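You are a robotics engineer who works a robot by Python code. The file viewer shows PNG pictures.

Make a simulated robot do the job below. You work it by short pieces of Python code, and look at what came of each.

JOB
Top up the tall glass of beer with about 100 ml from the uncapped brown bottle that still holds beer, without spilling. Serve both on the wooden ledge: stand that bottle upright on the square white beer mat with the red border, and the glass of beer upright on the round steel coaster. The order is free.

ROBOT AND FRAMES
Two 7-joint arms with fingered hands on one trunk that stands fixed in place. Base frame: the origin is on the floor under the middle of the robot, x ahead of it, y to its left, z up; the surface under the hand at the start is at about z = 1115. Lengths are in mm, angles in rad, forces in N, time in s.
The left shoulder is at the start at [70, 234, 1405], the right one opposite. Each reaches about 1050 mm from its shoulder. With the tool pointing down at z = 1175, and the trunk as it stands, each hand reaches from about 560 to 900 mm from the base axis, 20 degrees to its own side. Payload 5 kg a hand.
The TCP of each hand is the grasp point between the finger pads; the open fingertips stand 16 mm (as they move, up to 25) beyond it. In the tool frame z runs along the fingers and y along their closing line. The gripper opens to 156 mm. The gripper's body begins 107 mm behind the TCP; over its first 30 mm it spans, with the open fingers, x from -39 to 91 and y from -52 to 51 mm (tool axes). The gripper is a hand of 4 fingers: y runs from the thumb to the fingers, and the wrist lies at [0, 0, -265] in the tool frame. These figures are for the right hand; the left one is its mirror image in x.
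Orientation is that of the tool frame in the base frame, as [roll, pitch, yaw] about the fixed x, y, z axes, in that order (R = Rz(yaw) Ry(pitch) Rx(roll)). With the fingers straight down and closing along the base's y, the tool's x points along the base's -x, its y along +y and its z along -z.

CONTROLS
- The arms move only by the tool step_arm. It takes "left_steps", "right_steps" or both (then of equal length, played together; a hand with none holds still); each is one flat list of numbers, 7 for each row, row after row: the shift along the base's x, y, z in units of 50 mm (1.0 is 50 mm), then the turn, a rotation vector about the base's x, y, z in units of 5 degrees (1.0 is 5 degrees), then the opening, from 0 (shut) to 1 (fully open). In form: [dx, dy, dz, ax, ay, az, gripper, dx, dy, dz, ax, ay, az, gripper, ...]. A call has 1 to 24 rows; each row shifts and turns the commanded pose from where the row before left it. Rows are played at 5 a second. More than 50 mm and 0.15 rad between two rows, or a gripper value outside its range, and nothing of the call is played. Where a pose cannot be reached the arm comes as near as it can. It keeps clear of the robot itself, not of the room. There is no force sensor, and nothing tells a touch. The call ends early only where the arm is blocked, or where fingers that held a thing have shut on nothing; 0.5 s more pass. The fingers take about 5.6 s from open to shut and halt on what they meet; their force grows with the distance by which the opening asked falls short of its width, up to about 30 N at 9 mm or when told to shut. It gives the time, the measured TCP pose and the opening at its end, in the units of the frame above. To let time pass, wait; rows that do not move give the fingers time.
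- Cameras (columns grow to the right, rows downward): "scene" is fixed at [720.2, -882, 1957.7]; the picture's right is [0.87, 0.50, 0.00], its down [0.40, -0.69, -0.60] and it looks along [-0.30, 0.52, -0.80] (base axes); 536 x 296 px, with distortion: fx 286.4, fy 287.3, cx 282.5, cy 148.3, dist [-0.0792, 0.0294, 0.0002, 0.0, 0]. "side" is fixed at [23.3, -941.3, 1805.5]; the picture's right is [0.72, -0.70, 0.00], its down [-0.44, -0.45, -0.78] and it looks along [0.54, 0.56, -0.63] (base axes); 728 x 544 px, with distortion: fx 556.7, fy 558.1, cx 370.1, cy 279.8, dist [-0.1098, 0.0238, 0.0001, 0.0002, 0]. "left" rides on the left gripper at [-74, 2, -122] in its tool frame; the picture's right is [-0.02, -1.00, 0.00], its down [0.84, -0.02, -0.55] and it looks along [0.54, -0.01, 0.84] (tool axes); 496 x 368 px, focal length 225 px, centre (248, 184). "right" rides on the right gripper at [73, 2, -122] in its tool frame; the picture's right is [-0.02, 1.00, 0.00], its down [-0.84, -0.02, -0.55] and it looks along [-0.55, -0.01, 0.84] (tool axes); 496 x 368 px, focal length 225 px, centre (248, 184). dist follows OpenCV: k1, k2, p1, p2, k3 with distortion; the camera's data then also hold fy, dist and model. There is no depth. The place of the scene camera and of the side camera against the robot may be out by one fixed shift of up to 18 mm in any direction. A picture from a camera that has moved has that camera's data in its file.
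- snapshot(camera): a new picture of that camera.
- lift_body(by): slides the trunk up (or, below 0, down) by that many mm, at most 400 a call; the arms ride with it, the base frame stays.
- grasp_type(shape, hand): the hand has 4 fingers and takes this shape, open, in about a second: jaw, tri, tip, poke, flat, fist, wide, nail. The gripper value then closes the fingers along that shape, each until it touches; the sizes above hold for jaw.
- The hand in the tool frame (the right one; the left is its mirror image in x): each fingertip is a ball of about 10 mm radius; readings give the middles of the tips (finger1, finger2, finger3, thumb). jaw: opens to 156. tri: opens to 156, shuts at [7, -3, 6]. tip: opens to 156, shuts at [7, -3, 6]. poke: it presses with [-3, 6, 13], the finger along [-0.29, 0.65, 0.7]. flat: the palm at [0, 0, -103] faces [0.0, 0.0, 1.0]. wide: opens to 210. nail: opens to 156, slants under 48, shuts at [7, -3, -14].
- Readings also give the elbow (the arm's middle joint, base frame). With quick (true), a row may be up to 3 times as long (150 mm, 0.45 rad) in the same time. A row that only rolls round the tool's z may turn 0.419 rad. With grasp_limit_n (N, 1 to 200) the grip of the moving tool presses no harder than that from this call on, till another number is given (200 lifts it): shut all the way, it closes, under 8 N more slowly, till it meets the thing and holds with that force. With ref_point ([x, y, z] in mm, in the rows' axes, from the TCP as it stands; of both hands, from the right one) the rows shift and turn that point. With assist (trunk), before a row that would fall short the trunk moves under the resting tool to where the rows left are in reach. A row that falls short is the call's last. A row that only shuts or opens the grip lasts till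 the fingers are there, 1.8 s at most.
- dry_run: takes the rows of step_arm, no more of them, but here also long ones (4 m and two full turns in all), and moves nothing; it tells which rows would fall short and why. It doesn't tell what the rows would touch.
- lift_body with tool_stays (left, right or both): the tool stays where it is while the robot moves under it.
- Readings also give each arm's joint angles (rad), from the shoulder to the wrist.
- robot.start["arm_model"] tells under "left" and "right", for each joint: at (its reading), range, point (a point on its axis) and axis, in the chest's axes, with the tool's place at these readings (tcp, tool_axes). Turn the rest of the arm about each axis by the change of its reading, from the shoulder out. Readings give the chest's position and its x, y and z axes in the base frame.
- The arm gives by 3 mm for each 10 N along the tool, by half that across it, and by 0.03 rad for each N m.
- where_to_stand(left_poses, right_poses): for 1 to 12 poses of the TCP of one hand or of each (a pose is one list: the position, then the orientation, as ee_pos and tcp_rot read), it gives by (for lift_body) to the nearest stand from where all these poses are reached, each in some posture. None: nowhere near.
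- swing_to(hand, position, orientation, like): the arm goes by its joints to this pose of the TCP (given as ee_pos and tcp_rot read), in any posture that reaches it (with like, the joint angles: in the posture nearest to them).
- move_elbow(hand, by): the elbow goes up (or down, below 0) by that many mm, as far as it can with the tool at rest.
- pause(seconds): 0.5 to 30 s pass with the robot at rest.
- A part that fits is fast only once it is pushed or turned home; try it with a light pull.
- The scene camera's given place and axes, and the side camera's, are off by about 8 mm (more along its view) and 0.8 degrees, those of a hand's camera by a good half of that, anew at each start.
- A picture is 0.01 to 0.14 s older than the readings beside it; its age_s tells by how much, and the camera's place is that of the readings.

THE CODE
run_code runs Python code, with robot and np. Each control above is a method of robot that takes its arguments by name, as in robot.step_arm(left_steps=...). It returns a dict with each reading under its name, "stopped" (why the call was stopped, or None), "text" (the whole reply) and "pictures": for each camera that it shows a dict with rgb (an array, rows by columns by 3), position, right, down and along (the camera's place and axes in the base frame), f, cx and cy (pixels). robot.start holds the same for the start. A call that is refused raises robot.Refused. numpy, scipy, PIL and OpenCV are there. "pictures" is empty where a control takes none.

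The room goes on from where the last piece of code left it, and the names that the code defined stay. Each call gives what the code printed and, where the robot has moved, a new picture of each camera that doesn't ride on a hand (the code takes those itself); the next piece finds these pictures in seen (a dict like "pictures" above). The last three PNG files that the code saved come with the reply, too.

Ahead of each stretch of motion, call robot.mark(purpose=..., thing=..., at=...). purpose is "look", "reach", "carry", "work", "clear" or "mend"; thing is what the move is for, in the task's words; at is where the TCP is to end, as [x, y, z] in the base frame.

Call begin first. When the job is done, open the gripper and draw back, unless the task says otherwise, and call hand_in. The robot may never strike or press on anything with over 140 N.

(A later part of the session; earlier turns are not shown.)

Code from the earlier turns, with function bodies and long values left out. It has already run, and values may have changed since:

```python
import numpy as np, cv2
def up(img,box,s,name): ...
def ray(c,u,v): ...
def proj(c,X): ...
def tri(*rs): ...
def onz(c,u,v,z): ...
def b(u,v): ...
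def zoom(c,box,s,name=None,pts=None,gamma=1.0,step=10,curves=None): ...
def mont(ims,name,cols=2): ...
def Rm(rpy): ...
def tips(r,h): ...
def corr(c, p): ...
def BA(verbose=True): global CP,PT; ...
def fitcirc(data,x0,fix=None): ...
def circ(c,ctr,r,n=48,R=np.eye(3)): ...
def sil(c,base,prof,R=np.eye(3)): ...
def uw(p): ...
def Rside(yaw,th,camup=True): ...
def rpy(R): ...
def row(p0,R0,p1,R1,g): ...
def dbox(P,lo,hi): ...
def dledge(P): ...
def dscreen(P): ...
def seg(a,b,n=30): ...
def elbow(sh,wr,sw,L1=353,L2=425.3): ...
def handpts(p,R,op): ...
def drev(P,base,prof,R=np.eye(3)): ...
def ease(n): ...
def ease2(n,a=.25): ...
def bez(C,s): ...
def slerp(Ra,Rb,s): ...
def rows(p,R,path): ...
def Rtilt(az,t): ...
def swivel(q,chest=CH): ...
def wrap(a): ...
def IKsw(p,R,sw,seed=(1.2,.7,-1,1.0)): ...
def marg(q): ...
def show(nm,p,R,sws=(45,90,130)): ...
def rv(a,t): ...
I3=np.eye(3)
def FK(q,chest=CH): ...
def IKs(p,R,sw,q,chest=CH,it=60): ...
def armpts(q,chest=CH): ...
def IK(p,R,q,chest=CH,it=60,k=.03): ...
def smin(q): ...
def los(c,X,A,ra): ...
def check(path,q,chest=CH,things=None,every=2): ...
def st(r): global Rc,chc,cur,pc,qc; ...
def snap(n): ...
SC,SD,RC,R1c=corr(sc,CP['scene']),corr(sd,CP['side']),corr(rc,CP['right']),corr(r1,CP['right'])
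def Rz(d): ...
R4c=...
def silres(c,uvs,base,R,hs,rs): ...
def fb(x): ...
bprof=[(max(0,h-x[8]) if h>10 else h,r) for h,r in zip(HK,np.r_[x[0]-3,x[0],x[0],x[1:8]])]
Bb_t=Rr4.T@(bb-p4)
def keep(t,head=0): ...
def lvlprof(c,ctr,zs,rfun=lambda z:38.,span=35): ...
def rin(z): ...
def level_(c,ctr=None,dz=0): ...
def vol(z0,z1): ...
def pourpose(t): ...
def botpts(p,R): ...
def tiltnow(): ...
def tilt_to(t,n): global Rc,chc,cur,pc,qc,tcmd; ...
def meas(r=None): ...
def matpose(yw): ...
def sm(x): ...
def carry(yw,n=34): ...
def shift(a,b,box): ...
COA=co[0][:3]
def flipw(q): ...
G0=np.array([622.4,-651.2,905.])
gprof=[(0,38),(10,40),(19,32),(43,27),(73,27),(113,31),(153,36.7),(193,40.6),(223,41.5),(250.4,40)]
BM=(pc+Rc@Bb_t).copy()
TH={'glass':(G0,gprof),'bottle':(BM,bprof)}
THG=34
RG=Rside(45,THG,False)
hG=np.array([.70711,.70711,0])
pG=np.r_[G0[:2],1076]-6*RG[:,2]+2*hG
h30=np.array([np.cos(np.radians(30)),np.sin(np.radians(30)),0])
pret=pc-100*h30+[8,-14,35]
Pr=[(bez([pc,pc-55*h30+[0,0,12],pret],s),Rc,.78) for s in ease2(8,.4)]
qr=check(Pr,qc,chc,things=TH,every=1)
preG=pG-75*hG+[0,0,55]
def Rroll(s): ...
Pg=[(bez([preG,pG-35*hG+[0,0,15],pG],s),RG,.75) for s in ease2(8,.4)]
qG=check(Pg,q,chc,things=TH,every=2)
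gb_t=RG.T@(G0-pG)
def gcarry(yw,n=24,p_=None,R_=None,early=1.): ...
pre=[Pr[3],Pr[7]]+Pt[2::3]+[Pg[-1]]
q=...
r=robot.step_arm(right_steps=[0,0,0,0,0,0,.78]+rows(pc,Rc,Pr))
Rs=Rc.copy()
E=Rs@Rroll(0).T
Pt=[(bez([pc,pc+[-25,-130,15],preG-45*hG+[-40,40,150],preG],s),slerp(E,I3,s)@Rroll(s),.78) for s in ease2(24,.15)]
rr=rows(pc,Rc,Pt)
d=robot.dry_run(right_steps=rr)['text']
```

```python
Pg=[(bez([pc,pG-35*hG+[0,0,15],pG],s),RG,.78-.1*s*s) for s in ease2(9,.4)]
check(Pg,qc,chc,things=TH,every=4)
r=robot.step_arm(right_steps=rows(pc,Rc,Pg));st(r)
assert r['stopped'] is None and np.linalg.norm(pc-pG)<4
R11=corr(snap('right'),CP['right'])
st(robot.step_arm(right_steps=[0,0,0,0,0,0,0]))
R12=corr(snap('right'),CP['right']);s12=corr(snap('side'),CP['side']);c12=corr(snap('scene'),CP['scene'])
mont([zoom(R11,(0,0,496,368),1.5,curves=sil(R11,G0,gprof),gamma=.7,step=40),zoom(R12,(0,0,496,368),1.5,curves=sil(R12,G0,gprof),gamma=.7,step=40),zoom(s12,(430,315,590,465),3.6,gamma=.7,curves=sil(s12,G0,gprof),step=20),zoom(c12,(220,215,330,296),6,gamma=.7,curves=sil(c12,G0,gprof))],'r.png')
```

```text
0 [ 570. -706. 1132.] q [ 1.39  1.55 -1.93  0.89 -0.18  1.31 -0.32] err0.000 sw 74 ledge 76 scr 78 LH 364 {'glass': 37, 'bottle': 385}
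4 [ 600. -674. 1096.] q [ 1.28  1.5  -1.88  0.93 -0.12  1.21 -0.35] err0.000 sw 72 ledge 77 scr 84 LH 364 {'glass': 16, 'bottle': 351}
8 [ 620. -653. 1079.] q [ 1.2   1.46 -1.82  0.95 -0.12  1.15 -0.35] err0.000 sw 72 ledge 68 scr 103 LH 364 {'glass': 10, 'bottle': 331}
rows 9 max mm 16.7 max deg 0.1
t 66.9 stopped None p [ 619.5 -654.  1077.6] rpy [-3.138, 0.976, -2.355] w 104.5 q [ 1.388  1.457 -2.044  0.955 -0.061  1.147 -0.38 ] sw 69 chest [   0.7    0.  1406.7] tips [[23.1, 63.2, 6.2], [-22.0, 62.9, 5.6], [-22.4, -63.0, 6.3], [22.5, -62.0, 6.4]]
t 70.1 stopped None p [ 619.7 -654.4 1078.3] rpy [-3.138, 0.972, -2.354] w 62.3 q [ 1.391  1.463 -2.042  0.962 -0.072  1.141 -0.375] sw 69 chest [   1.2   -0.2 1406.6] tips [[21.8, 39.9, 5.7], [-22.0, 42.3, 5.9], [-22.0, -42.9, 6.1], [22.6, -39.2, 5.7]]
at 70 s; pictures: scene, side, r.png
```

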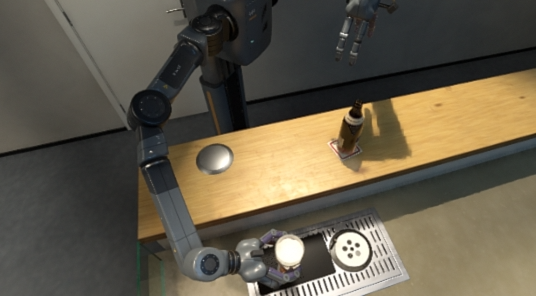

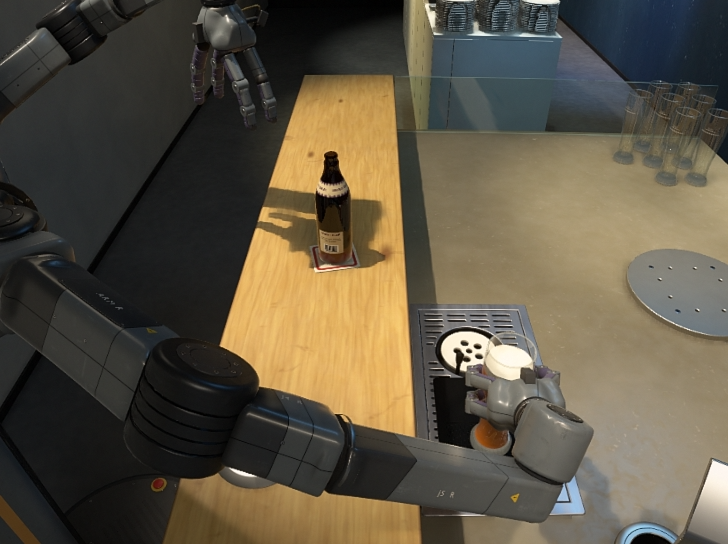

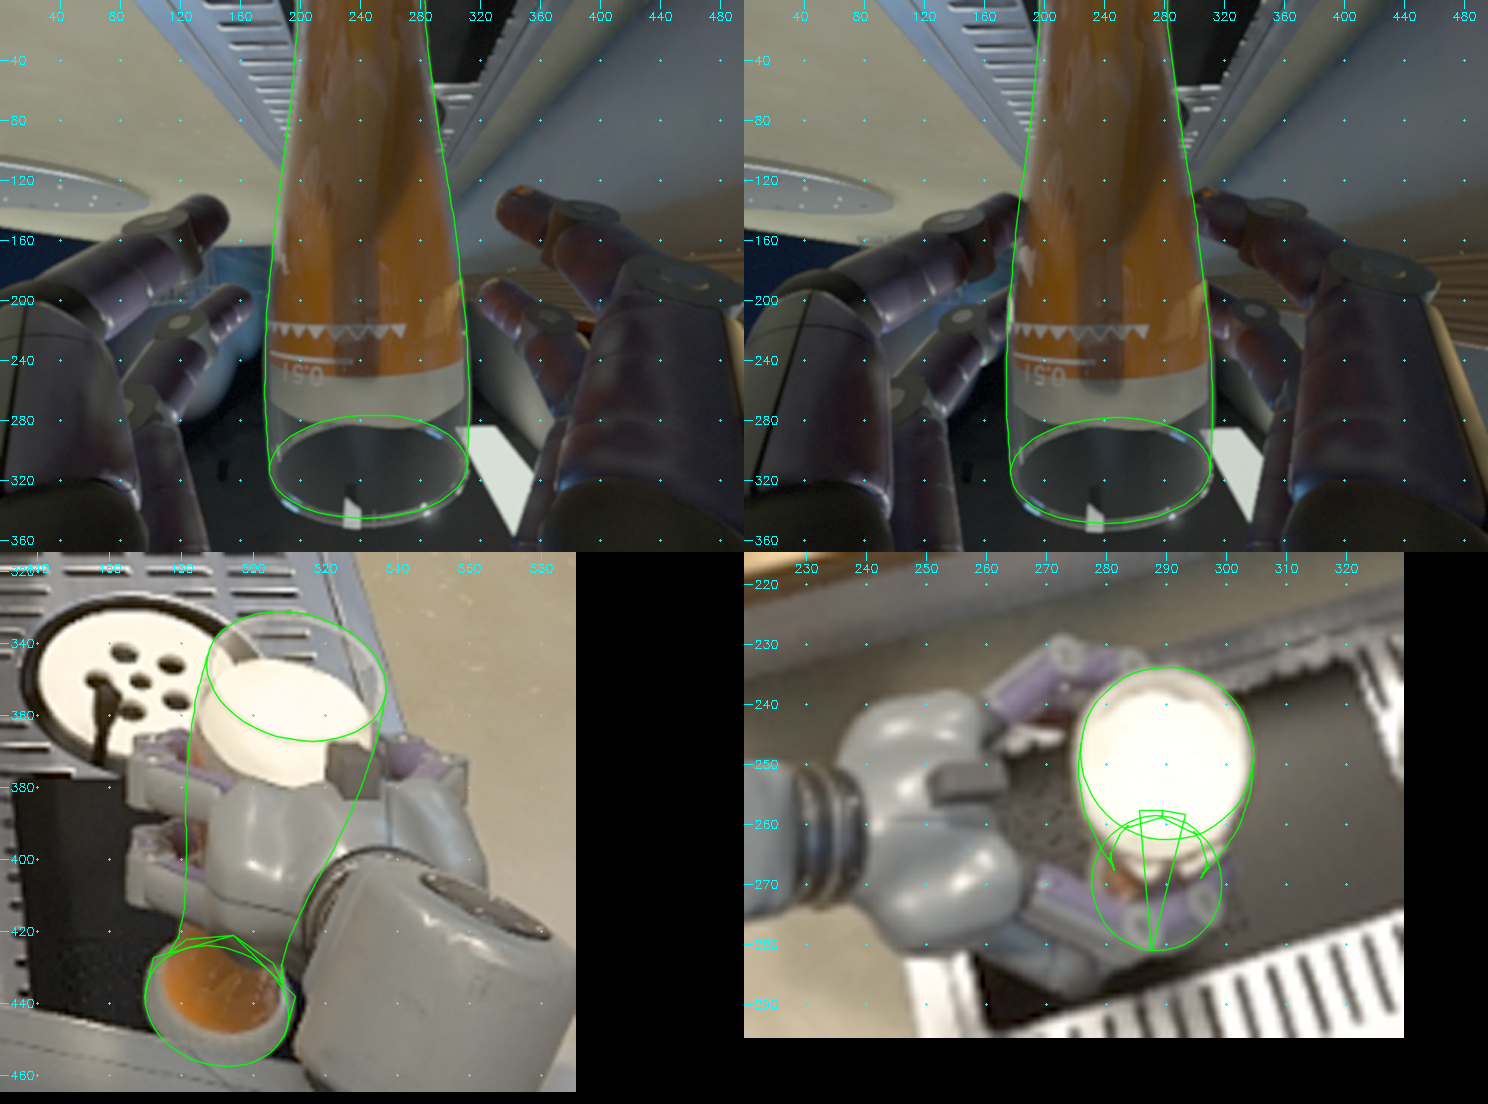

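```python
pgg,Rgg=pc.copy(),Rc.copy();gb_t=Rgg.T@(G0-pgg);GR_t=Rgg.T.copy()
YW=85;Rk=Rz(YW-45)@Rgg;pk=COA-Rk@gb_t;print(pk)
pup=pc+[-35,15,265]
Pl=[(bez([pc,pc+[0,0,190],pup],s),Rc,0) for s in ease2(20,.4)]
Pc=[(bez([pup,(pup+pk)/2+[0,0,35],pk+[15,-5,45],pk+[0,0,15]],s),Rz((YW-45)*s)@Rgg,0) for s in ease2(24,.4)]
check(Pl+Pc,qc,chc,things={'bottle':TH['bottle']},every=4)
rl_=rows(pc,Rc,Pl);rows(pup,Rc,Pc);d=robot.dry_run(right_steps=rows(pc,Rc,(Pl+Pc)[1::2]))['text'];print(d)
if d.startswith('every'):
    robot.mark(purpose='carry',thing='glass of beer onto the round steel coaster',at=[float(v) for v in pk.round()])
    st(robot.step_arm(right_steps=rl_))
    R13=corr(snap('right'),CP['right']);s13=corr(snap('side'),CP['side']);c13=corr(snap('scene'),CP['scene'])
    def gsil(c): return sil(c,pc+Rc@gb_t,gprof,Rc@GR_t)
    mont([zoom(R12,(0,0,496,368),1.5,gamma=.7,step=40),zoom(R13,(0,0,496,368),1.5,gamma=.7,step=40),zoom(s13,(430,170,610,360),3,gamma=.7,curves=gsil(s13),step=20),zoom(c13,(220,175,330,266),6,gamma=.7,curves=gsil(c13))],'r.png')
```

```text
[ 234.28860035 -494.58686876 1296.4       ]
0 [ 620. -654. 1079.] q [ 1.36  1.46 -2.01  0.95 -0.08  1.15 -0.37] err0.000 sw 69 ledge 70 scr 103 LH 362 {'bottle': 344}
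4 [ 619. -654. 1126.] q [ 1.36  1.52 -1.87  1.   -0.22  1.17 -0.26] err0.000 sw 76 ledge 80 scr 124 LH 362 {'bottle': 343}
8 [ 613. -652. 1218.] q [ 1.45  1.6  -1.7   1.06 -0.43  1.25 -0.06] err0.000 sw 86 ledge 122 scr 186 LH 362 {'bottle': 341}
12 [ 601. -646. 1295.] q [ 1.51  1.64 -1.56  1.1  -0.58  1.34  0.1 ] err0.000 sw 95 ledge 172 scr 236 LH 362 {'bottle': 342}
16 [ 587. -641. 1337.] q [ 1.54  1.67 -1.48  1.13 -0.64  1.39  0.18] err0.000 sw 99 ledge 204 scr 254 LH 362 {'bottle': 346}
20 [ 584. -639. 1343.] q [ 1.53  1.68 -1.46  1.14 -0.65  1.4   0.2 ] err0.000 sw 99 ledge 208 scr 257 LH 362 {'bottle': 347}
24 [ 540. -621. 1346.] q [ 1.52  1.79 -1.45  1.27 -0.62  1.43  0.17] err0.000 sw 98 ledge 199 scr 262 LH 362 {'bottle': 341}
28 [ 432. -576. 1347.] q [ 1.52  2.03 -1.47  1.53 -0.58  1.54  0.08] err0.000 sw 96 ledge 198 scr 267 LH 362 {'bottle': 353}
32 [ 326. -532. 1340.] q [ 1.51  2.25 -1.49  1.72 -0.56  1.7  -0.05] err0.000 sw 94 ledge 191 scr 248 LH 362 {'bottle': 365}
36 [ 257. -503. 1326.] q [ 1.47  2.37 -1.51  1.82 -0.57  1.82 -0.22] err0.000 sw 90 ledge 177 scr 239 LH 362 {'bottle': 383}
40 [ 236. -495. 1314.] q [ 1.39  2.38 -1.52  1.84 -0.56  1.86 -0.35] err0.000 sw 85 ledge 165 scr 232 LH 362 {'bottle': 388}
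43 [ 234. -495. 1311.] q [ 1.32  2.39 -1.5   1.84 -0.54  1.85 -0.4 ] err0.000 sw 82 ledge 162 scr 230 LH 362 {'bottle': 389}
rows 20 max mm 23.9 max deg 0.0
rows 24 max mm 32.2 max deg 2.6
rows 22 max mm 63.7 max deg 5.2
every row is in reach
right fingertips at the last pose, as now bent (base frame): [[194.0, -498.0, 1291.0], [194.0, -473.0, 1327.0], [277.0, -481.0, 1327.0], [272.0, -505.0, 1291.0]]
t 74.8 stopped None p [ 584.6 -637.4 1344.4] rpy [-3.141, 0.975, -2.356] w 62.5 q [ 1.703  1.674 -1.593  1.143 -0.682  1.415  0.22 ] sw 102 chest [   1.3   -2.7 1401.8] tips [[21.8, 39.9, 5.7], [-22.0, 42.3, 5.9], [-22.0, -42.9, 6.1], [22.6, -39.2, 5.7]]
at 75 s; pictures: scene, side, r.png
```

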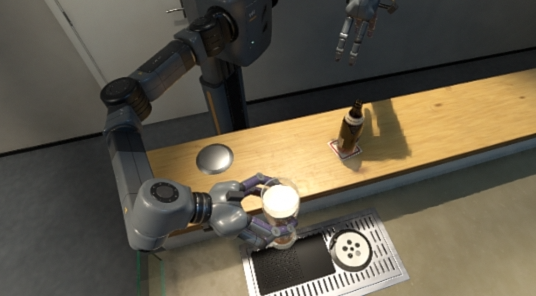

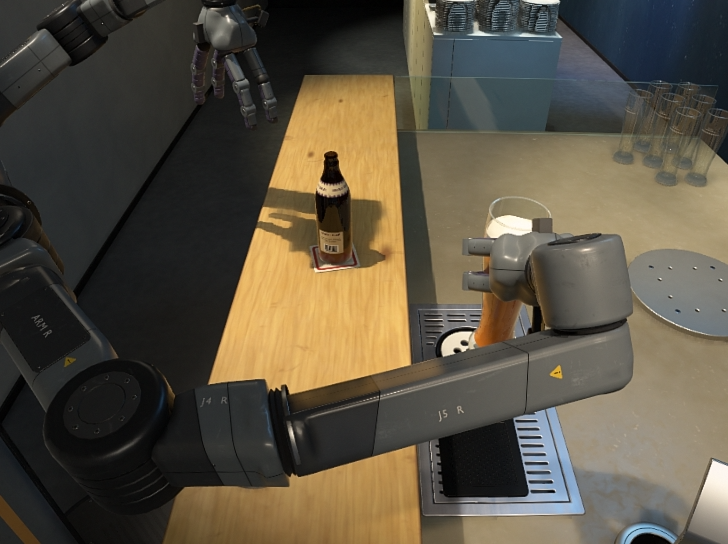

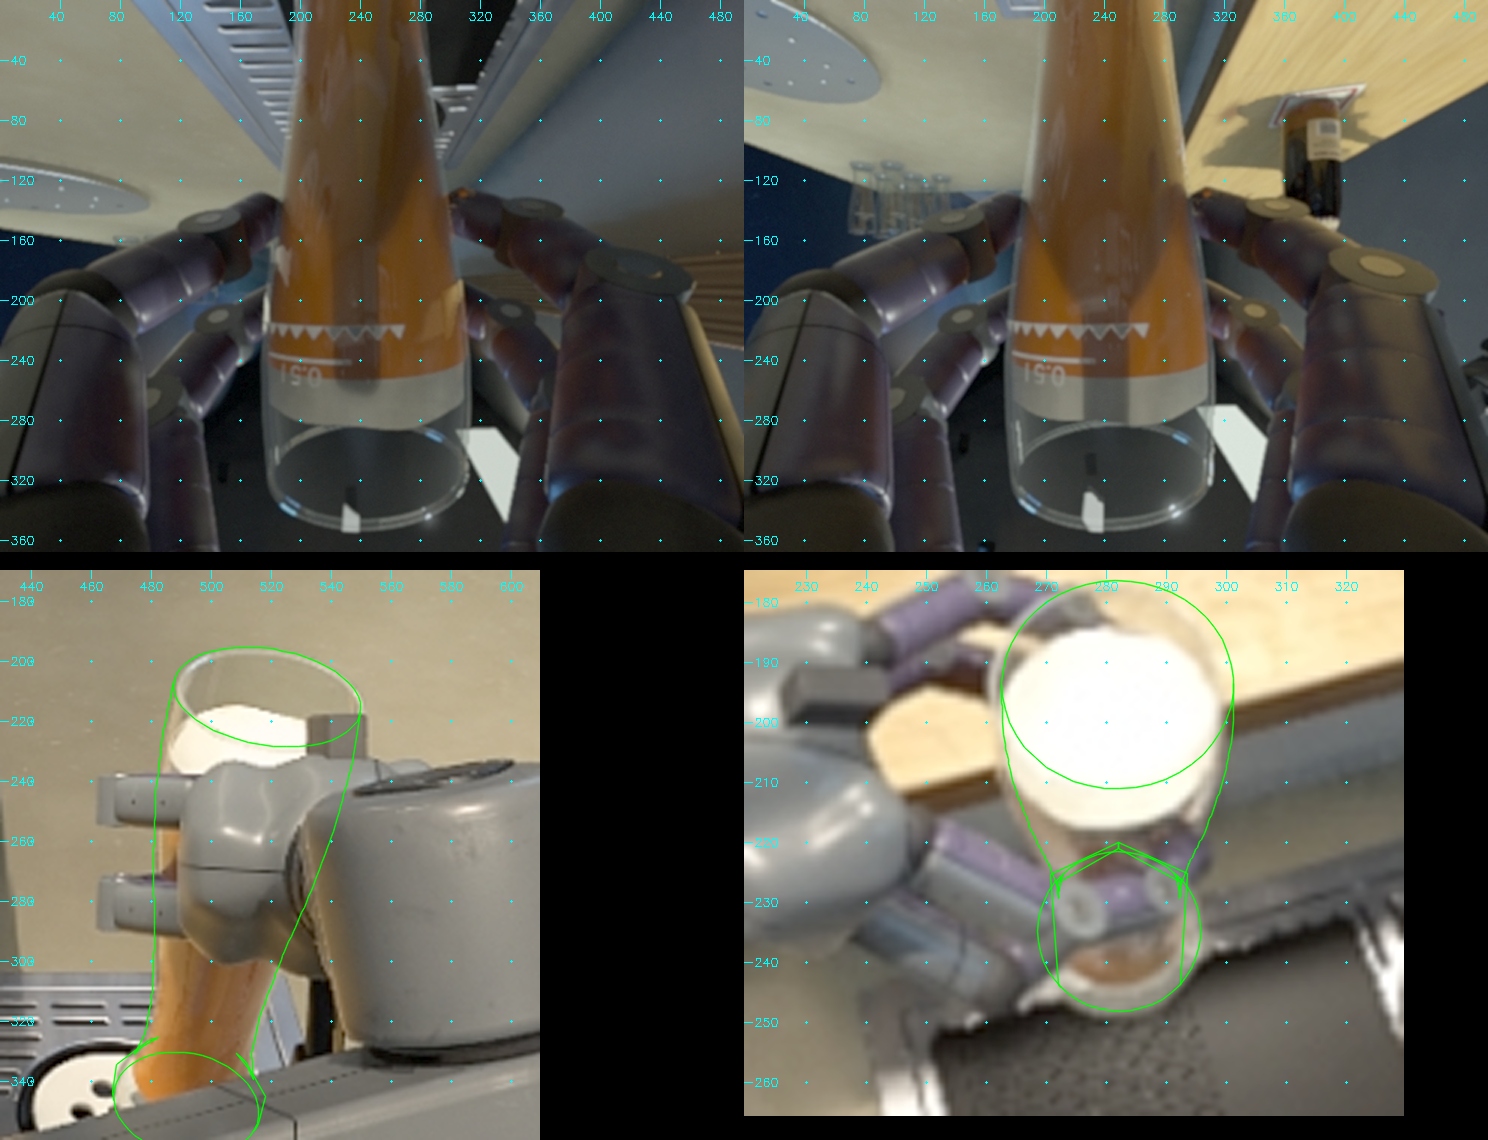

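```python
YW=80;Rk=Rz(YW-45)@Rgg;pk=COA-Rk@gb_t;print(pk)
Pc=[(bez([pc,(pc+pk)/2+[0,0,35],pk+[15,-5,45],pk+[0,0,15]],s),slerp(Rc,Rk,s),0) for s in ease2(24,.4)]
check(Pc,qc,chc,things={'bottle':TH['bottle']},every=6)
rr=rows(pc,Rc,Pc);d=robot.dry_run(right_steps=rr)['text'];print(d)
if d.startswith('every'):
    robot.mark(purpose='carry',thing='glass of beer onto the round steel coaster',at=[float(v) for v in pk.round()])
    st(robot.step_arm(right_steps=rr));print('base',pc+Rc@gb_t,(Rc@GR_t)[:,2])
    R14=corr(snap('right'),CP['right']);s14=corr(snap('side'),CP['side']);c14=corr(snap('scene'),CP['scene'])
    mont([zoom(R13,(0,0,496,368),1.5,gamma=.7,step=40),zoom(R14,(0,0,496,368),1.5,gamma=.7,step=40),zoom(s14,(170,310,350,500),3.5,gamma=.7,curves=gsil(s14),step=20),zoom(c14,(150,90,250,185),7,gamma=.7,curves=gsil(c14))],'r.png')
```

```text
[ 233.92373408 -494.56994292 1296.4       ]
0 [ 584. -637. 1344.] q [ 1.7   1.68 -1.59  1.15 -0.68  1.41  0.22] err0.000 sw 101 ledge 209 scr 250 LH 362 {'bottle': 346}
6 [ 490. -599. 1348.] q [ 1.68  1.91 -1.55  1.41 -0.67  1.49  0.2 ] err0.000 sw 101 ledge 199 scr 256 LH 362 {'bottle': 340}
12 [ 325. -531. 1341.] q [ 1.65  2.27 -1.53  1.75 -0.62  1.7   0.05] err0.000 sw 100 ledge 192 scr 248 LH 362 {'bottle': 367}
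18 [ 241. -497. 1319.] q [ 1.55  2.42 -1.54  1.86 -0.6   1.85 -0.18] err0.000 sw 93 ledge 170 scr 235 LH 362 {'bottle': 389}
23 [ 234. -495. 1311.] q [ 1.44  2.42 -1.53  1.87 -0.57  1.84 -0.28] err0.000 sw 88 ledge 162 scr 230 LH 362 {'bottle': 391}
rows 24 max mm 32.1 max deg 2.3
every row is in reach
right fingertips at the last pose, as now bent (base frame): [[193.0, -496.0, 1290.0], [195.0, -472.0, 1326.0], [278.0, -486.0, 1326.0], [271.0, -510.0, 1290.0]]
t 80.9 stopped None p [ 233.  -497.4 1309.4] rpy [3.141, 0.976, -1.742] w 62.5 q [ 1.635  2.398 -1.588  1.845 -0.66   1.906 -0.188] sw 97 chest [   0.2   -2.2 1404.3] tips [[21.8, 39.9, 5.7], [-22.0, 42.3, 5.9], [-22.0, -42.9, 6.1], [22.6, -39.2, 5.7]]
base [ 233.07224316 -492.47639373 1136.11938111] [ 0.00164377 -0.00433939  0.99998923]
at 81 s; pictures: scene, side, r.png
```

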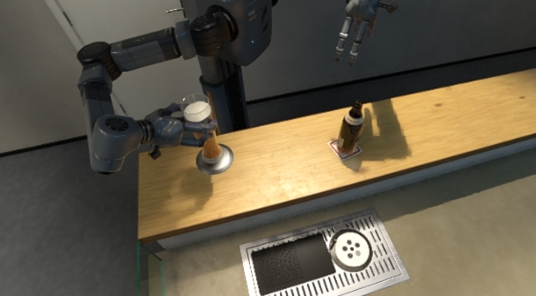

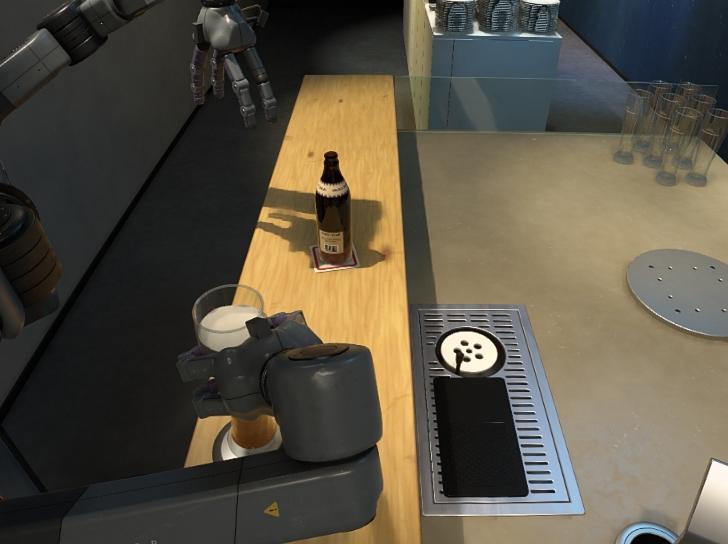

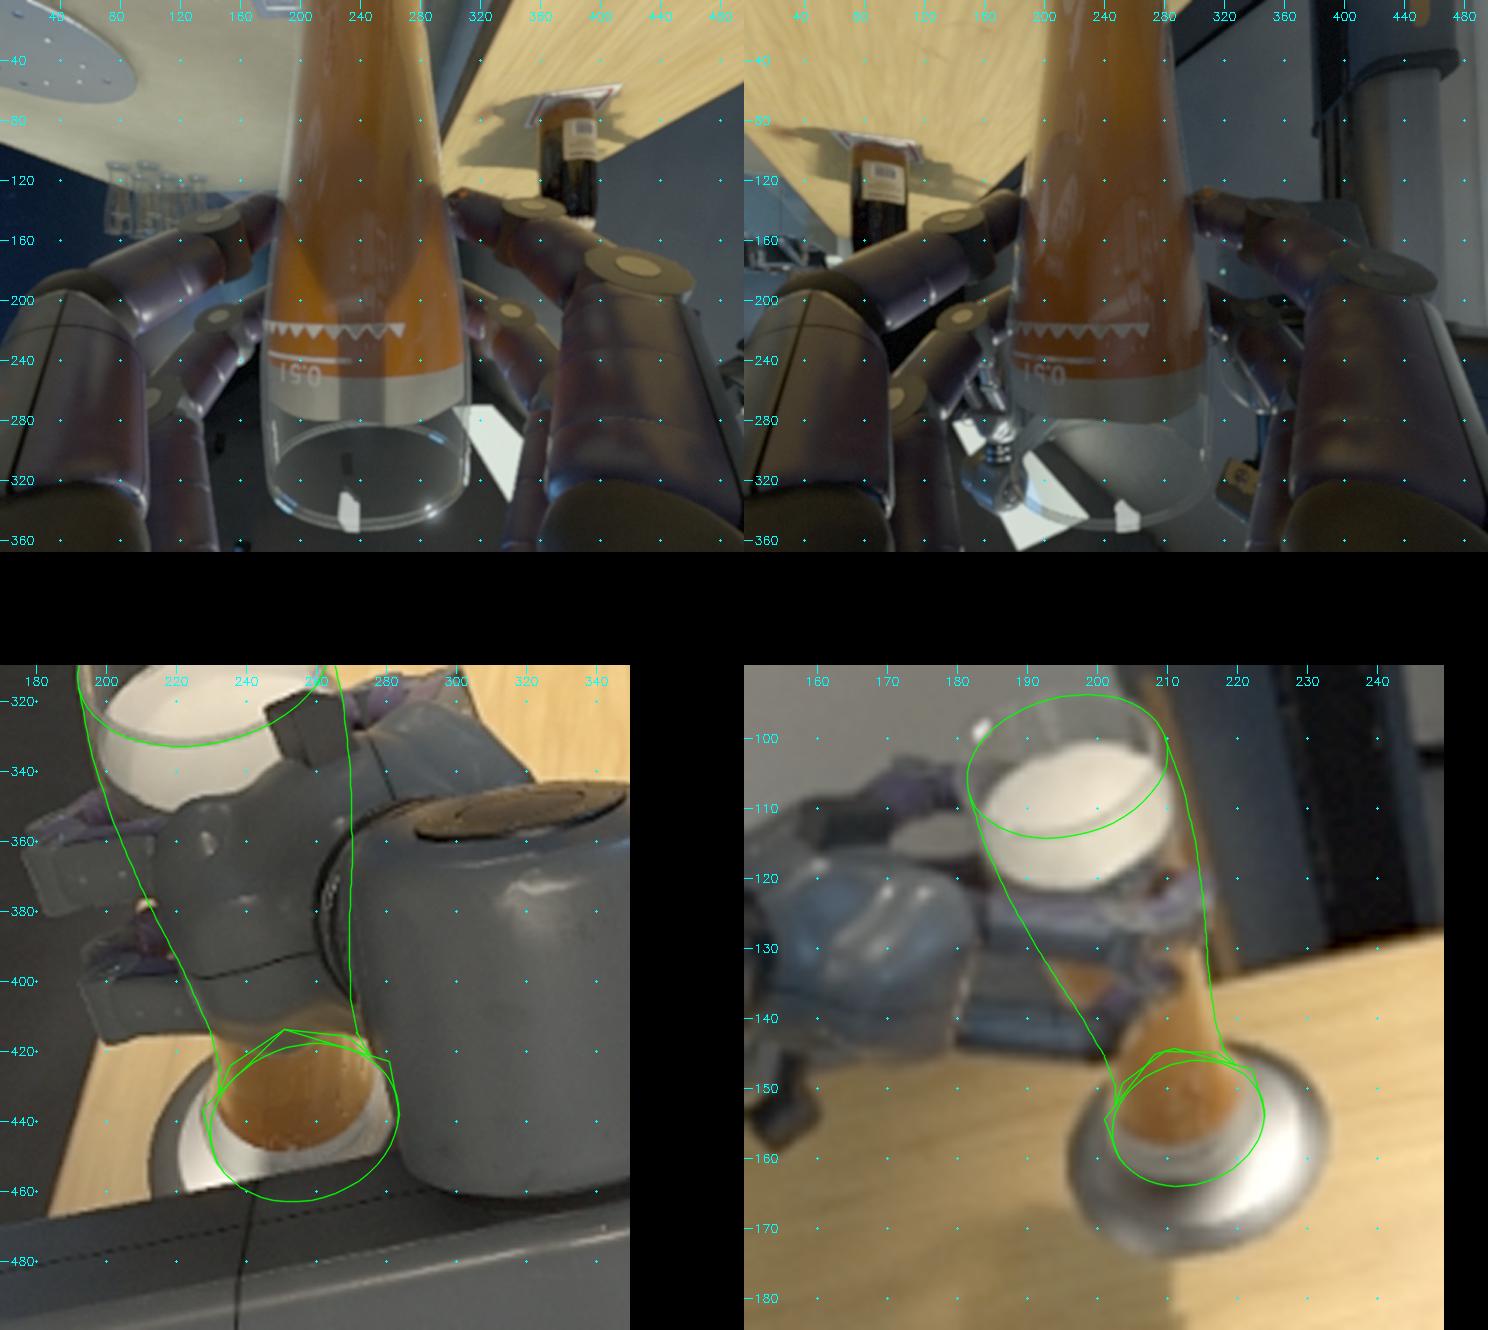

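```python
dv=COA-[0,0,1.5]-(pc+Rc@gb_t);print(dv)
P=[(pc+dv*s,Rc,0) for s in (.2,.48,.72,.87,.96,1)]
st(robot.step_arm(right_steps=rows(pc,Rc,P)));print('base',pc+Rc@gb_t,(Rc@GR_t)[:,2])
R15=corr(snap('right'),CP['right']);s15=corr(snap('side'),CP['side']);c15=corr(snap('scene'),CP['scene'])
bx=(185,208,280,245)
print('lift',shift(R12,R13,bx),'carry',shift(R13,R14,bx),'down',shift(R14,R15,bx))
mont([zoom(R14,(160,190,330,300),4,gamma=.7,step=20),zoom(R15,(160,190,330,300),4,gamma=.7,step=20),zoom(s15,(190,390,320,500),5,gamma=.7,curves=gsil(s15),step=20),zoom(c15,(180,120,250,185),9,gamma=.7,curves=[circ(c15,COA,38)])],'r.png')
```

```text
[  1.22775684   2.07639373 -14.51938111]
rows 6 max mm 4.1 max deg 0.0
t 83.4 stopped None p [ 233.5 -494.9 1296.8] rpy [3.141, 0.976, -1.742] w 62.5 q [ 1.634  2.405 -1.618  1.854 -0.675  1.885 -0.211] sw 96 chest [   0.2   -2.1 1404.3] tips [[21.8, 39.9, 5.7], [-22.0, 42.3, 5.9], [-22.0, -42.9, 6.1], [22.6, -39.2, 5.7]]
base [ 233.57224316 -489.97639373 1123.51938111] [ 0.00164377 -0.00433939  0.99998923]
lift (array([ 0.36, -0.97], dtype=float32), 0.943) carry (array([-0.68,  0.21], dtype=float32), 0.438) down (array([0.08, 0.02], dtype=float32), 0.992)
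at 83 s; pictures: scene, side, r.png
```

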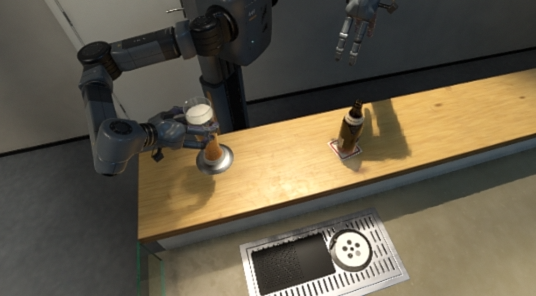

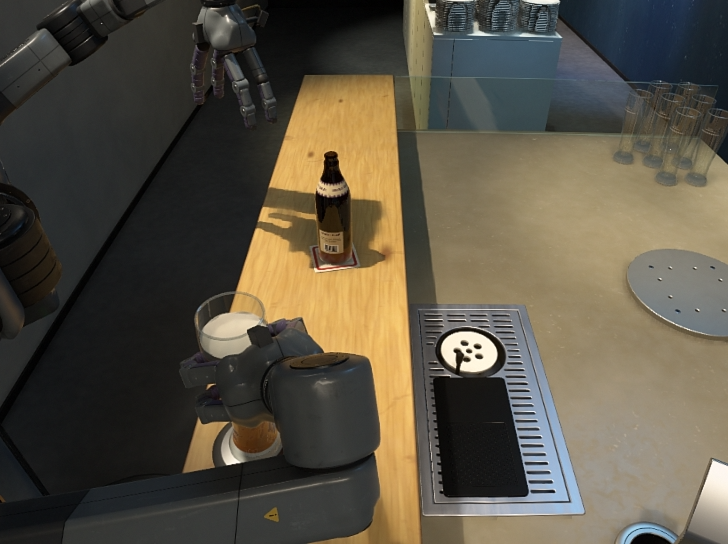

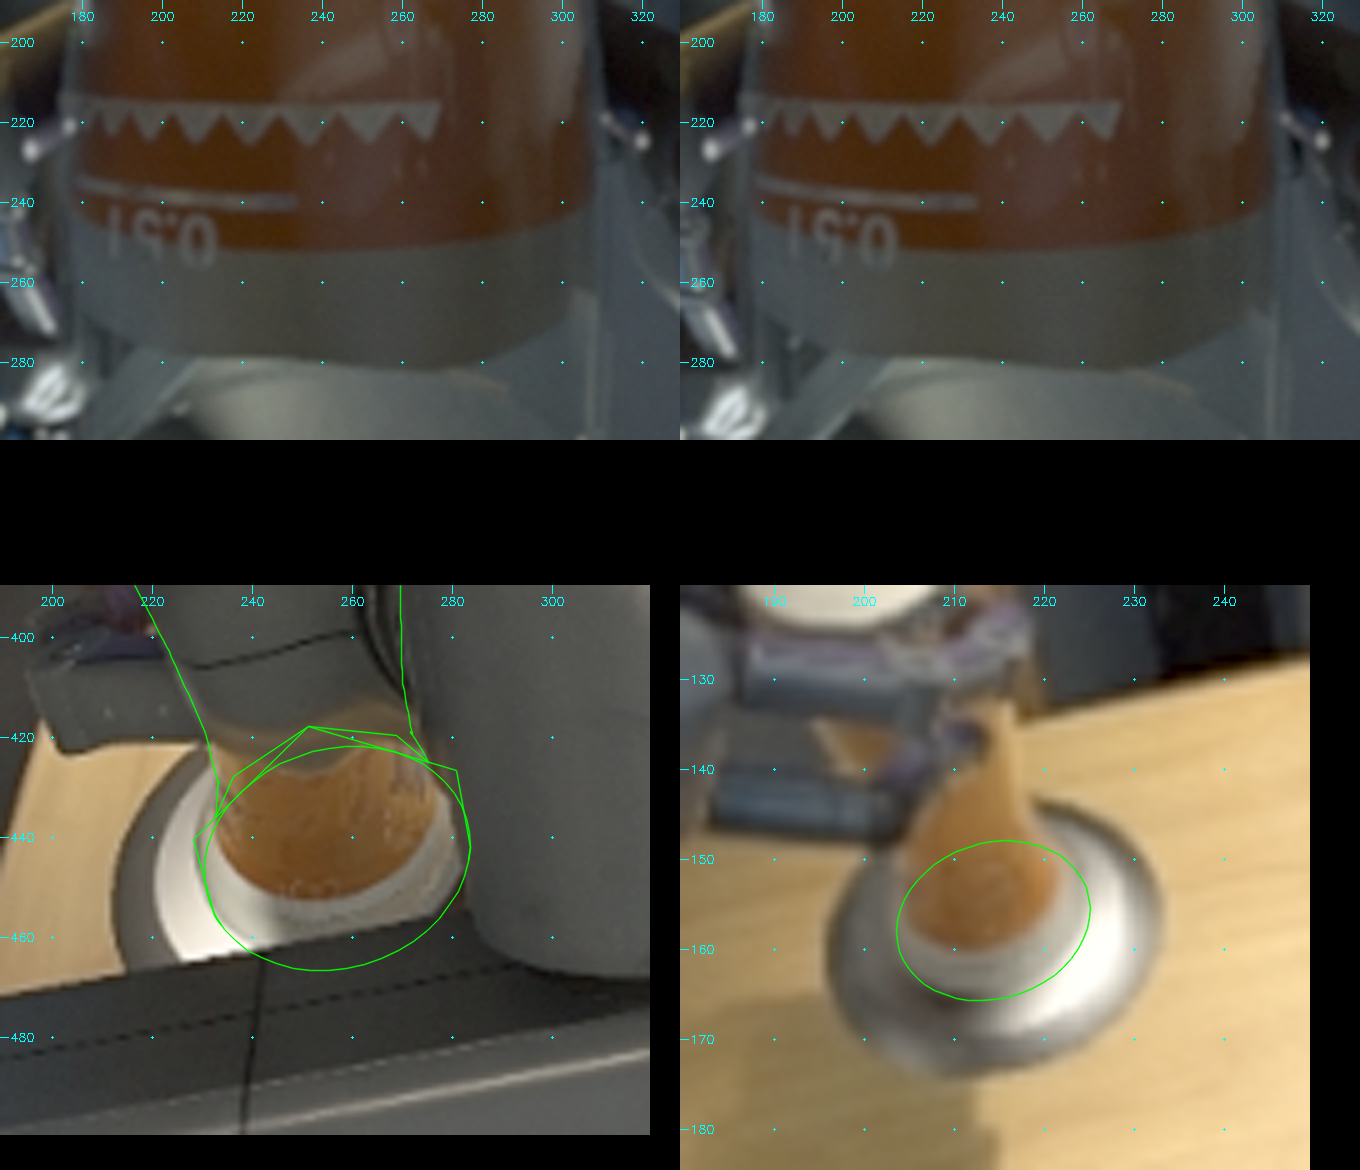

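```python
for k in range(3):
    st(robot.step_arm(right_steps=[0,0,-1.1/50,0,0,0,0]*2));R16=corr(snap('right'),CP['right']);sh_=shift(R15,R16,bx);print('base',pc+Rc@gb_t,sh_)
    if np.linalg.norm(sh_[0])>.3: break
```

```text
t 84.3 stopped None p [ 235.2 -493.1 1295. ] rpy [3.141, 0.976, -1.742] w 62.5 q [ 1.634  2.405 -1.621  1.855 -0.677  1.883 -0.213] sw 96 chest [   0.1   -2.2 1404.3] tips [[21.8, 39.9, 5.7], [-22.0, 42.3, 5.9], [-22.0, -42.9, 6.1], [22.6, -39.2, 5.7]]
base [ 235.27224316 -488.17639373 1121.71938111] (array([0.02, 0.03], dtype=float32), 0.999)
t 85.2 stopped None p [ 235.7 -494.1 1294.1] rpy [3.141, 0.973, -1.745] w 62.5 q [ 1.634  2.405 -1.623  1.855 -0.679  1.88  -0.215] sw 96 chest [   0.4    0.4 1405.8] tips [[21.8, 39.9, 5.7], [-22.0, 42.3, 5.9], [-21.9, -40.7, 5.6], [22.6, -39.2, 5.7]]
base [ 235.69690894 -489.68862739 1120.8055691 ] (array([0.14, 0.79], dtype=float32), 0.958)
at 85 s; pictures: scene, side
```

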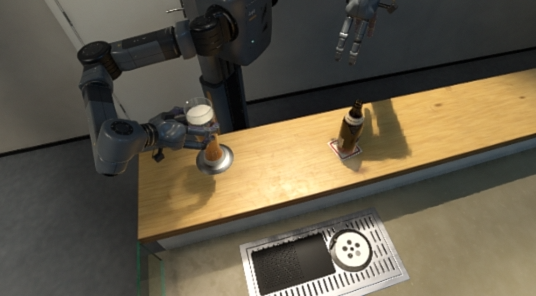

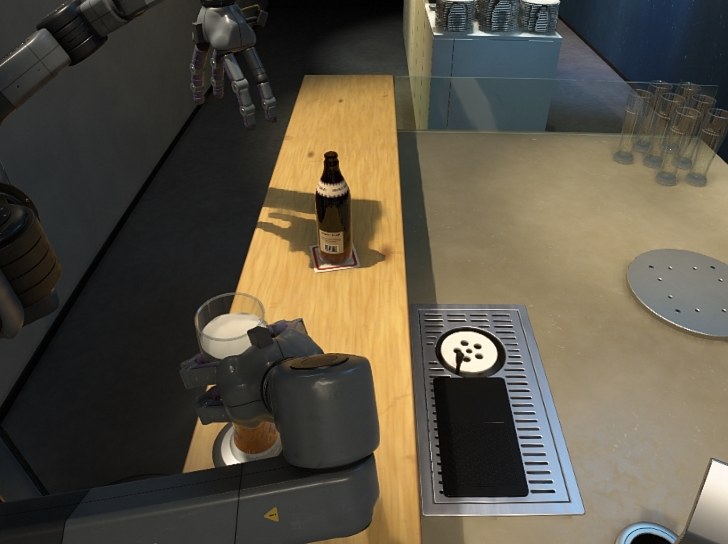

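```python
GC=(pc+Rc@gb_t).copy();TH={'glass':(GC,gprof),'bottle':(BM,bprof)}
hh_=lambda y:np.array([np.cos(np.radians(y)),np.sin(np.radians(y)),0])
Px=[(pc-160*s*hh_(80-14*s)+[0,0,35*s*s],Rz(-22*s)@Rc,min(1,.85+.15*s)) for s in ease2(12,.4)]
check(Px,qc,chc,things=TH,every=1)
rr=[0,0,0,0,0,0,.85]+rows(pc,Rc,Px);d=robot.dry_run(right_steps=rr)['text'];print(d)
clr=min((drev(handpts(p,R,112)[0],GC,gprof)-handpts(p,R,112)[1]).min() for p,R,g in Px);print(clr)
if d.startswith('every') and clr>8:
    robot.mark(purpose='clear',thing='glass of beer',at=[float(v) for v in Px[-1][0].round()])
    st(robot.step_arm(right_steps=rr))
    R17=corr(snap('right'),CP['right']);s17=corr(snap('side'),CP['side']);c17=corr(snap('scene'),CP['scene']);L17=corr(snap('left'),CP['left'])
    mont([zoom(R17,(0,0,496,368),1.5,gamma=.7,step=40,curves=sil(R17,GC,gprof)),zoom(L17,(0,0,496,368),1.5,gamma=.7,step=40),zoom(c17,(165,85,255,185),7,gamma=.8,step=0),zoom(s17,(285,140,395,285),5,gamma=.8,step=0)],'r.png')
```

```text
0 [ 235. -495. 1294.] q [ 1.6   2.4  -1.62  1.85 -0.66  1.87 -0.24] err0.000 sw 94 ledge 145 scr 216 LH 362 {'glass': 22, 'bottle': 367}
1 [ 234. -502. 1294.] q [ 1.56  2.41 -1.61  1.83 -0.65  1.86 -0.26] err0.000 sw 92 ledge 145 scr 212 LH 362 {'glass': 23, 'bottle': 373}
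2 [ 231. -515. 1295.] q [ 1.53  2.41 -1.6   1.81 -0.63  1.85 -0.28] err0.000 sw 91 ledge 146 scr 205 LH 362 {'glass': 24, 'bottle': 385}
3 [ 227. -532. 1296.] q [ 1.5   2.42 -1.59  1.77 -0.61  1.85 -0.29] err0.000 sw 89 ledge 147 scr 198 LH 362 {'glass': 28, 'bottle': 402}
4 [ 220. -551. 1299.] q [ 1.47  2.43 -1.58  1.72 -0.6   1.85 -0.31] err0.000 sw 88 ledge 150 scr 192 LH 362 {'glass': 36, 'bottle': 423}
5 [ 212. -571. 1303.] q [ 1.44  2.45 -1.58  1.68 -0.58  1.85 -0.32] err0.000 sw 87 ledge 154 scr 190 LH 362 {'glass': 47, 'bottle': 446}
6 [ 203. -589. 1308.] q [ 1.42  2.46 -1.57  1.63 -0.56  1.85 -0.33] err0.000 sw 86 ledge 159 scr 192 LH 362 {'glass': 60, 'bottle': 470}
7 [ 193. -607. 1314.] q [ 1.4   2.47 -1.57  1.58 -0.53  1.86 -0.34] err0.000 sw 85 ledge 165 scr 198 LH 362 {'glass': 75, 'bottle': 475}
8 [ 183. -623. 1321.] q [ 1.37  2.48 -1.56  1.54 -0.51  1.86 -0.34] err0.000 sw 84 ledge 171 scr 205 LH 362 {'glass': 88, 'bottle': 475}
9 [ 176. -634. 1326.] q [ 1.36  2.49 -1.56  1.52 -0.5   1.87 -0.35] err0.000 sw 83 ledge 177 scr 206 LH 362 {'glass': 98, 'bottle': 475}
10 [ 171. -639. 1329.] q [ 1.34  2.49 -1.56  1.5  -0.48  1.87 -0.36] err0.000 sw 82 ledge 179 scr 204 LH 362 {'glass': 103, 'bottle': 475}
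11 [ 171. -640. 1329.] q [ 1.33  2.49 -1.56  1.5  -0.47  1.86 -0.36] err0.000 sw 82 ledge 180 scr 204 LH 362 {'glass': 104, 'bottle': 475}
rows 12 max mm 21.7 max deg 2.8
every row is in reach
right fingertips at the last pose, as now bent (base frame): [[132.0, -625.0, 1306.0], [143.0, -603.0, 1342.0], [214.0, -647.0, 1342.0], [199.0, -667.0, 1306.0]]
12.533617193982824
t 90.0 stopped None p [ 168.9 -640.6 1327.6] rpy [3.139, 0.975, -2.129] w 152.7 q [ 1.59   2.466 -1.534  1.48  -0.644  1.953 -0.209] sw 97 chest [   0.2    0.7 1405.9] tips [[22.1, 86.6, 6.0], [-22.0, 87.8, 6.4], [-22.5, -87.2, 6.2], [22.0, -87.0, 6.5]]
at 90 s; pictures: scene, side, r.png
```

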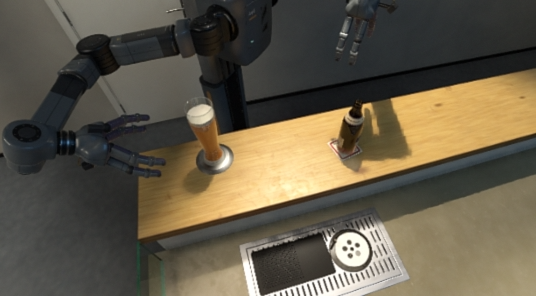

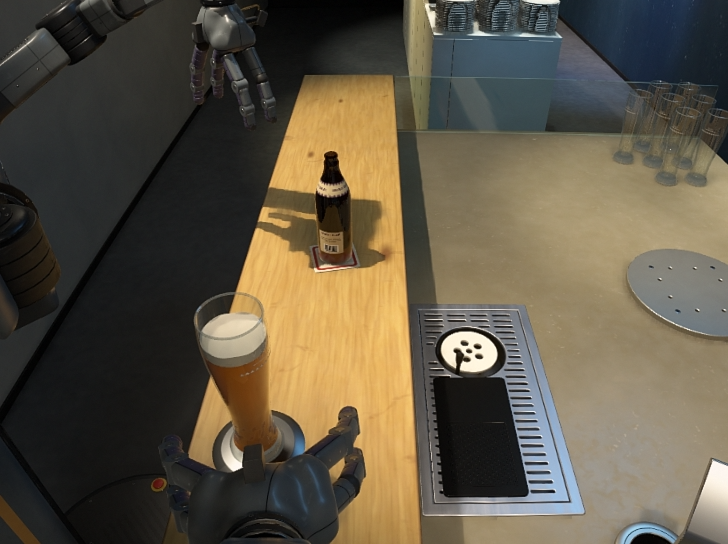

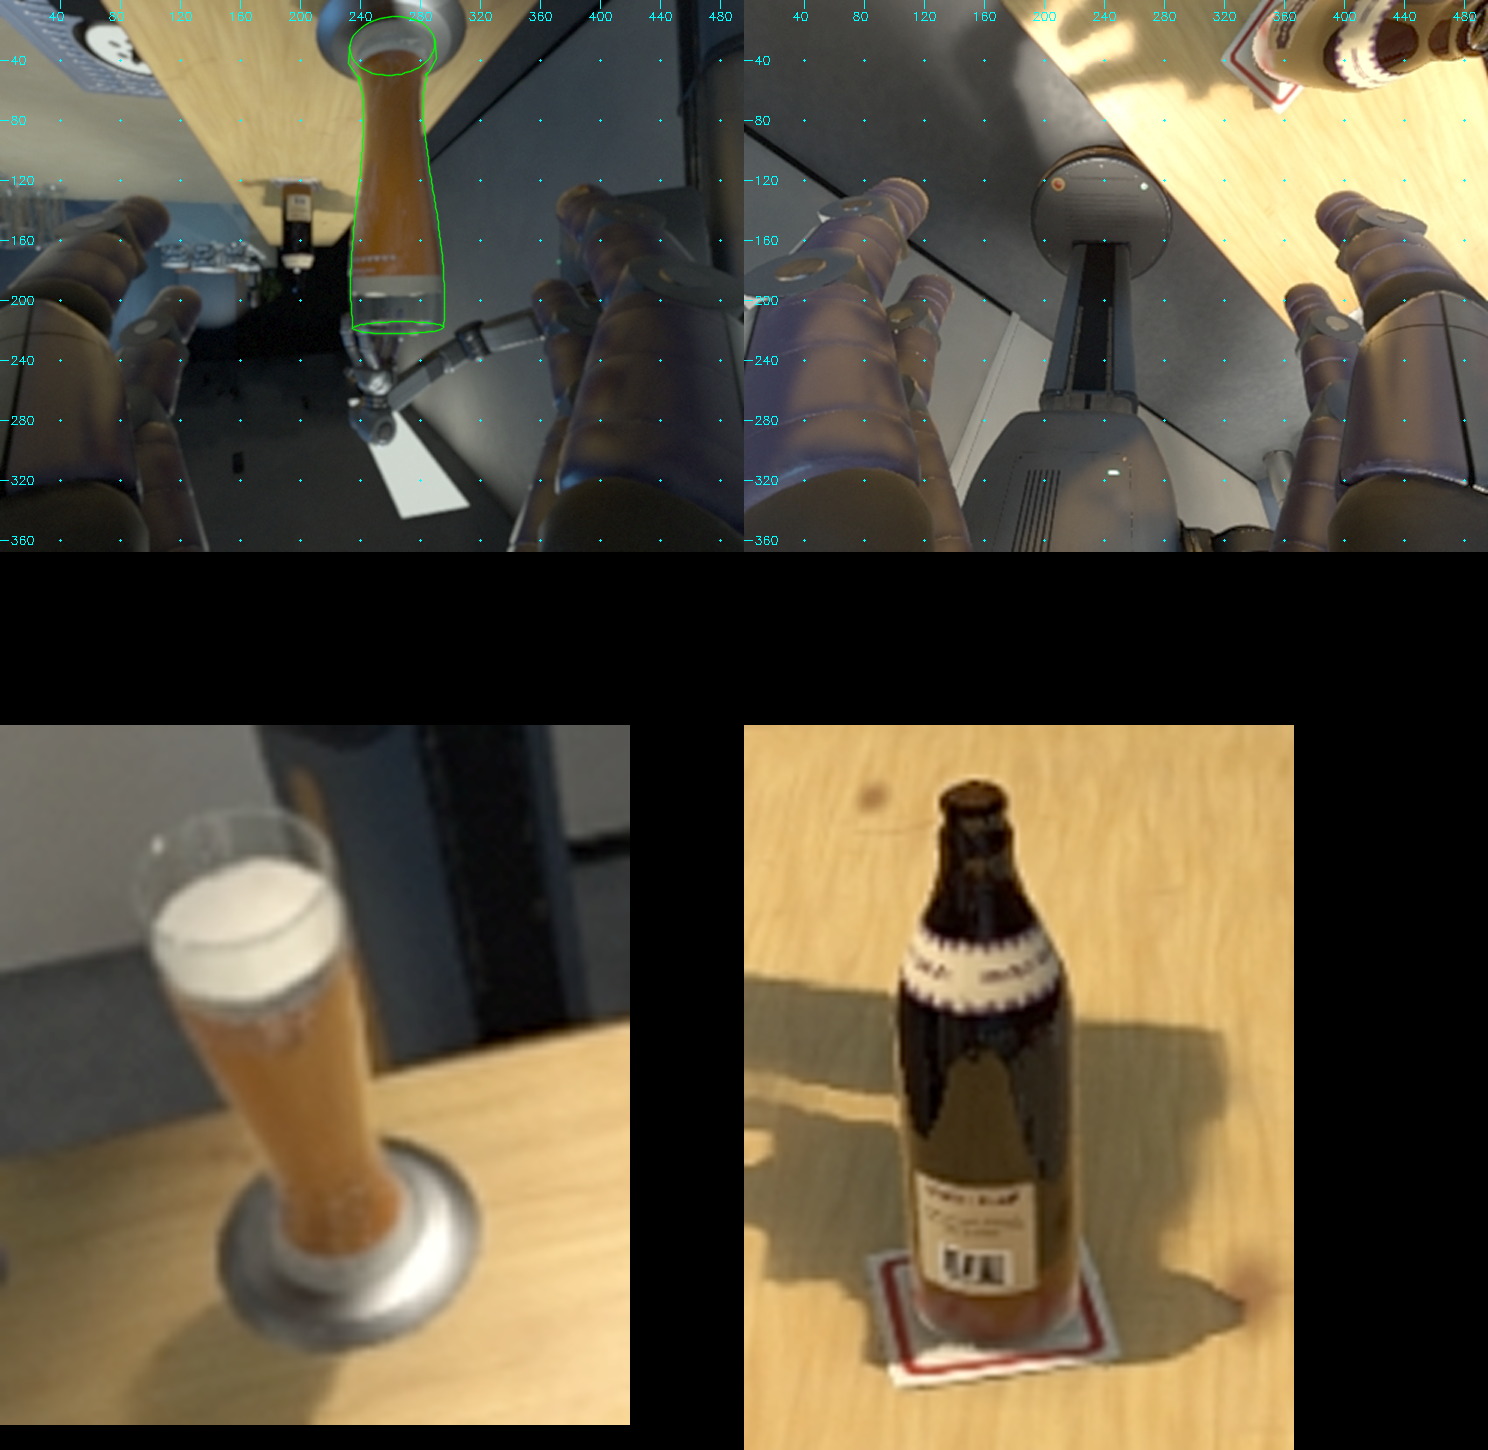

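Request:
hand_in()

```text
Handed in.
```

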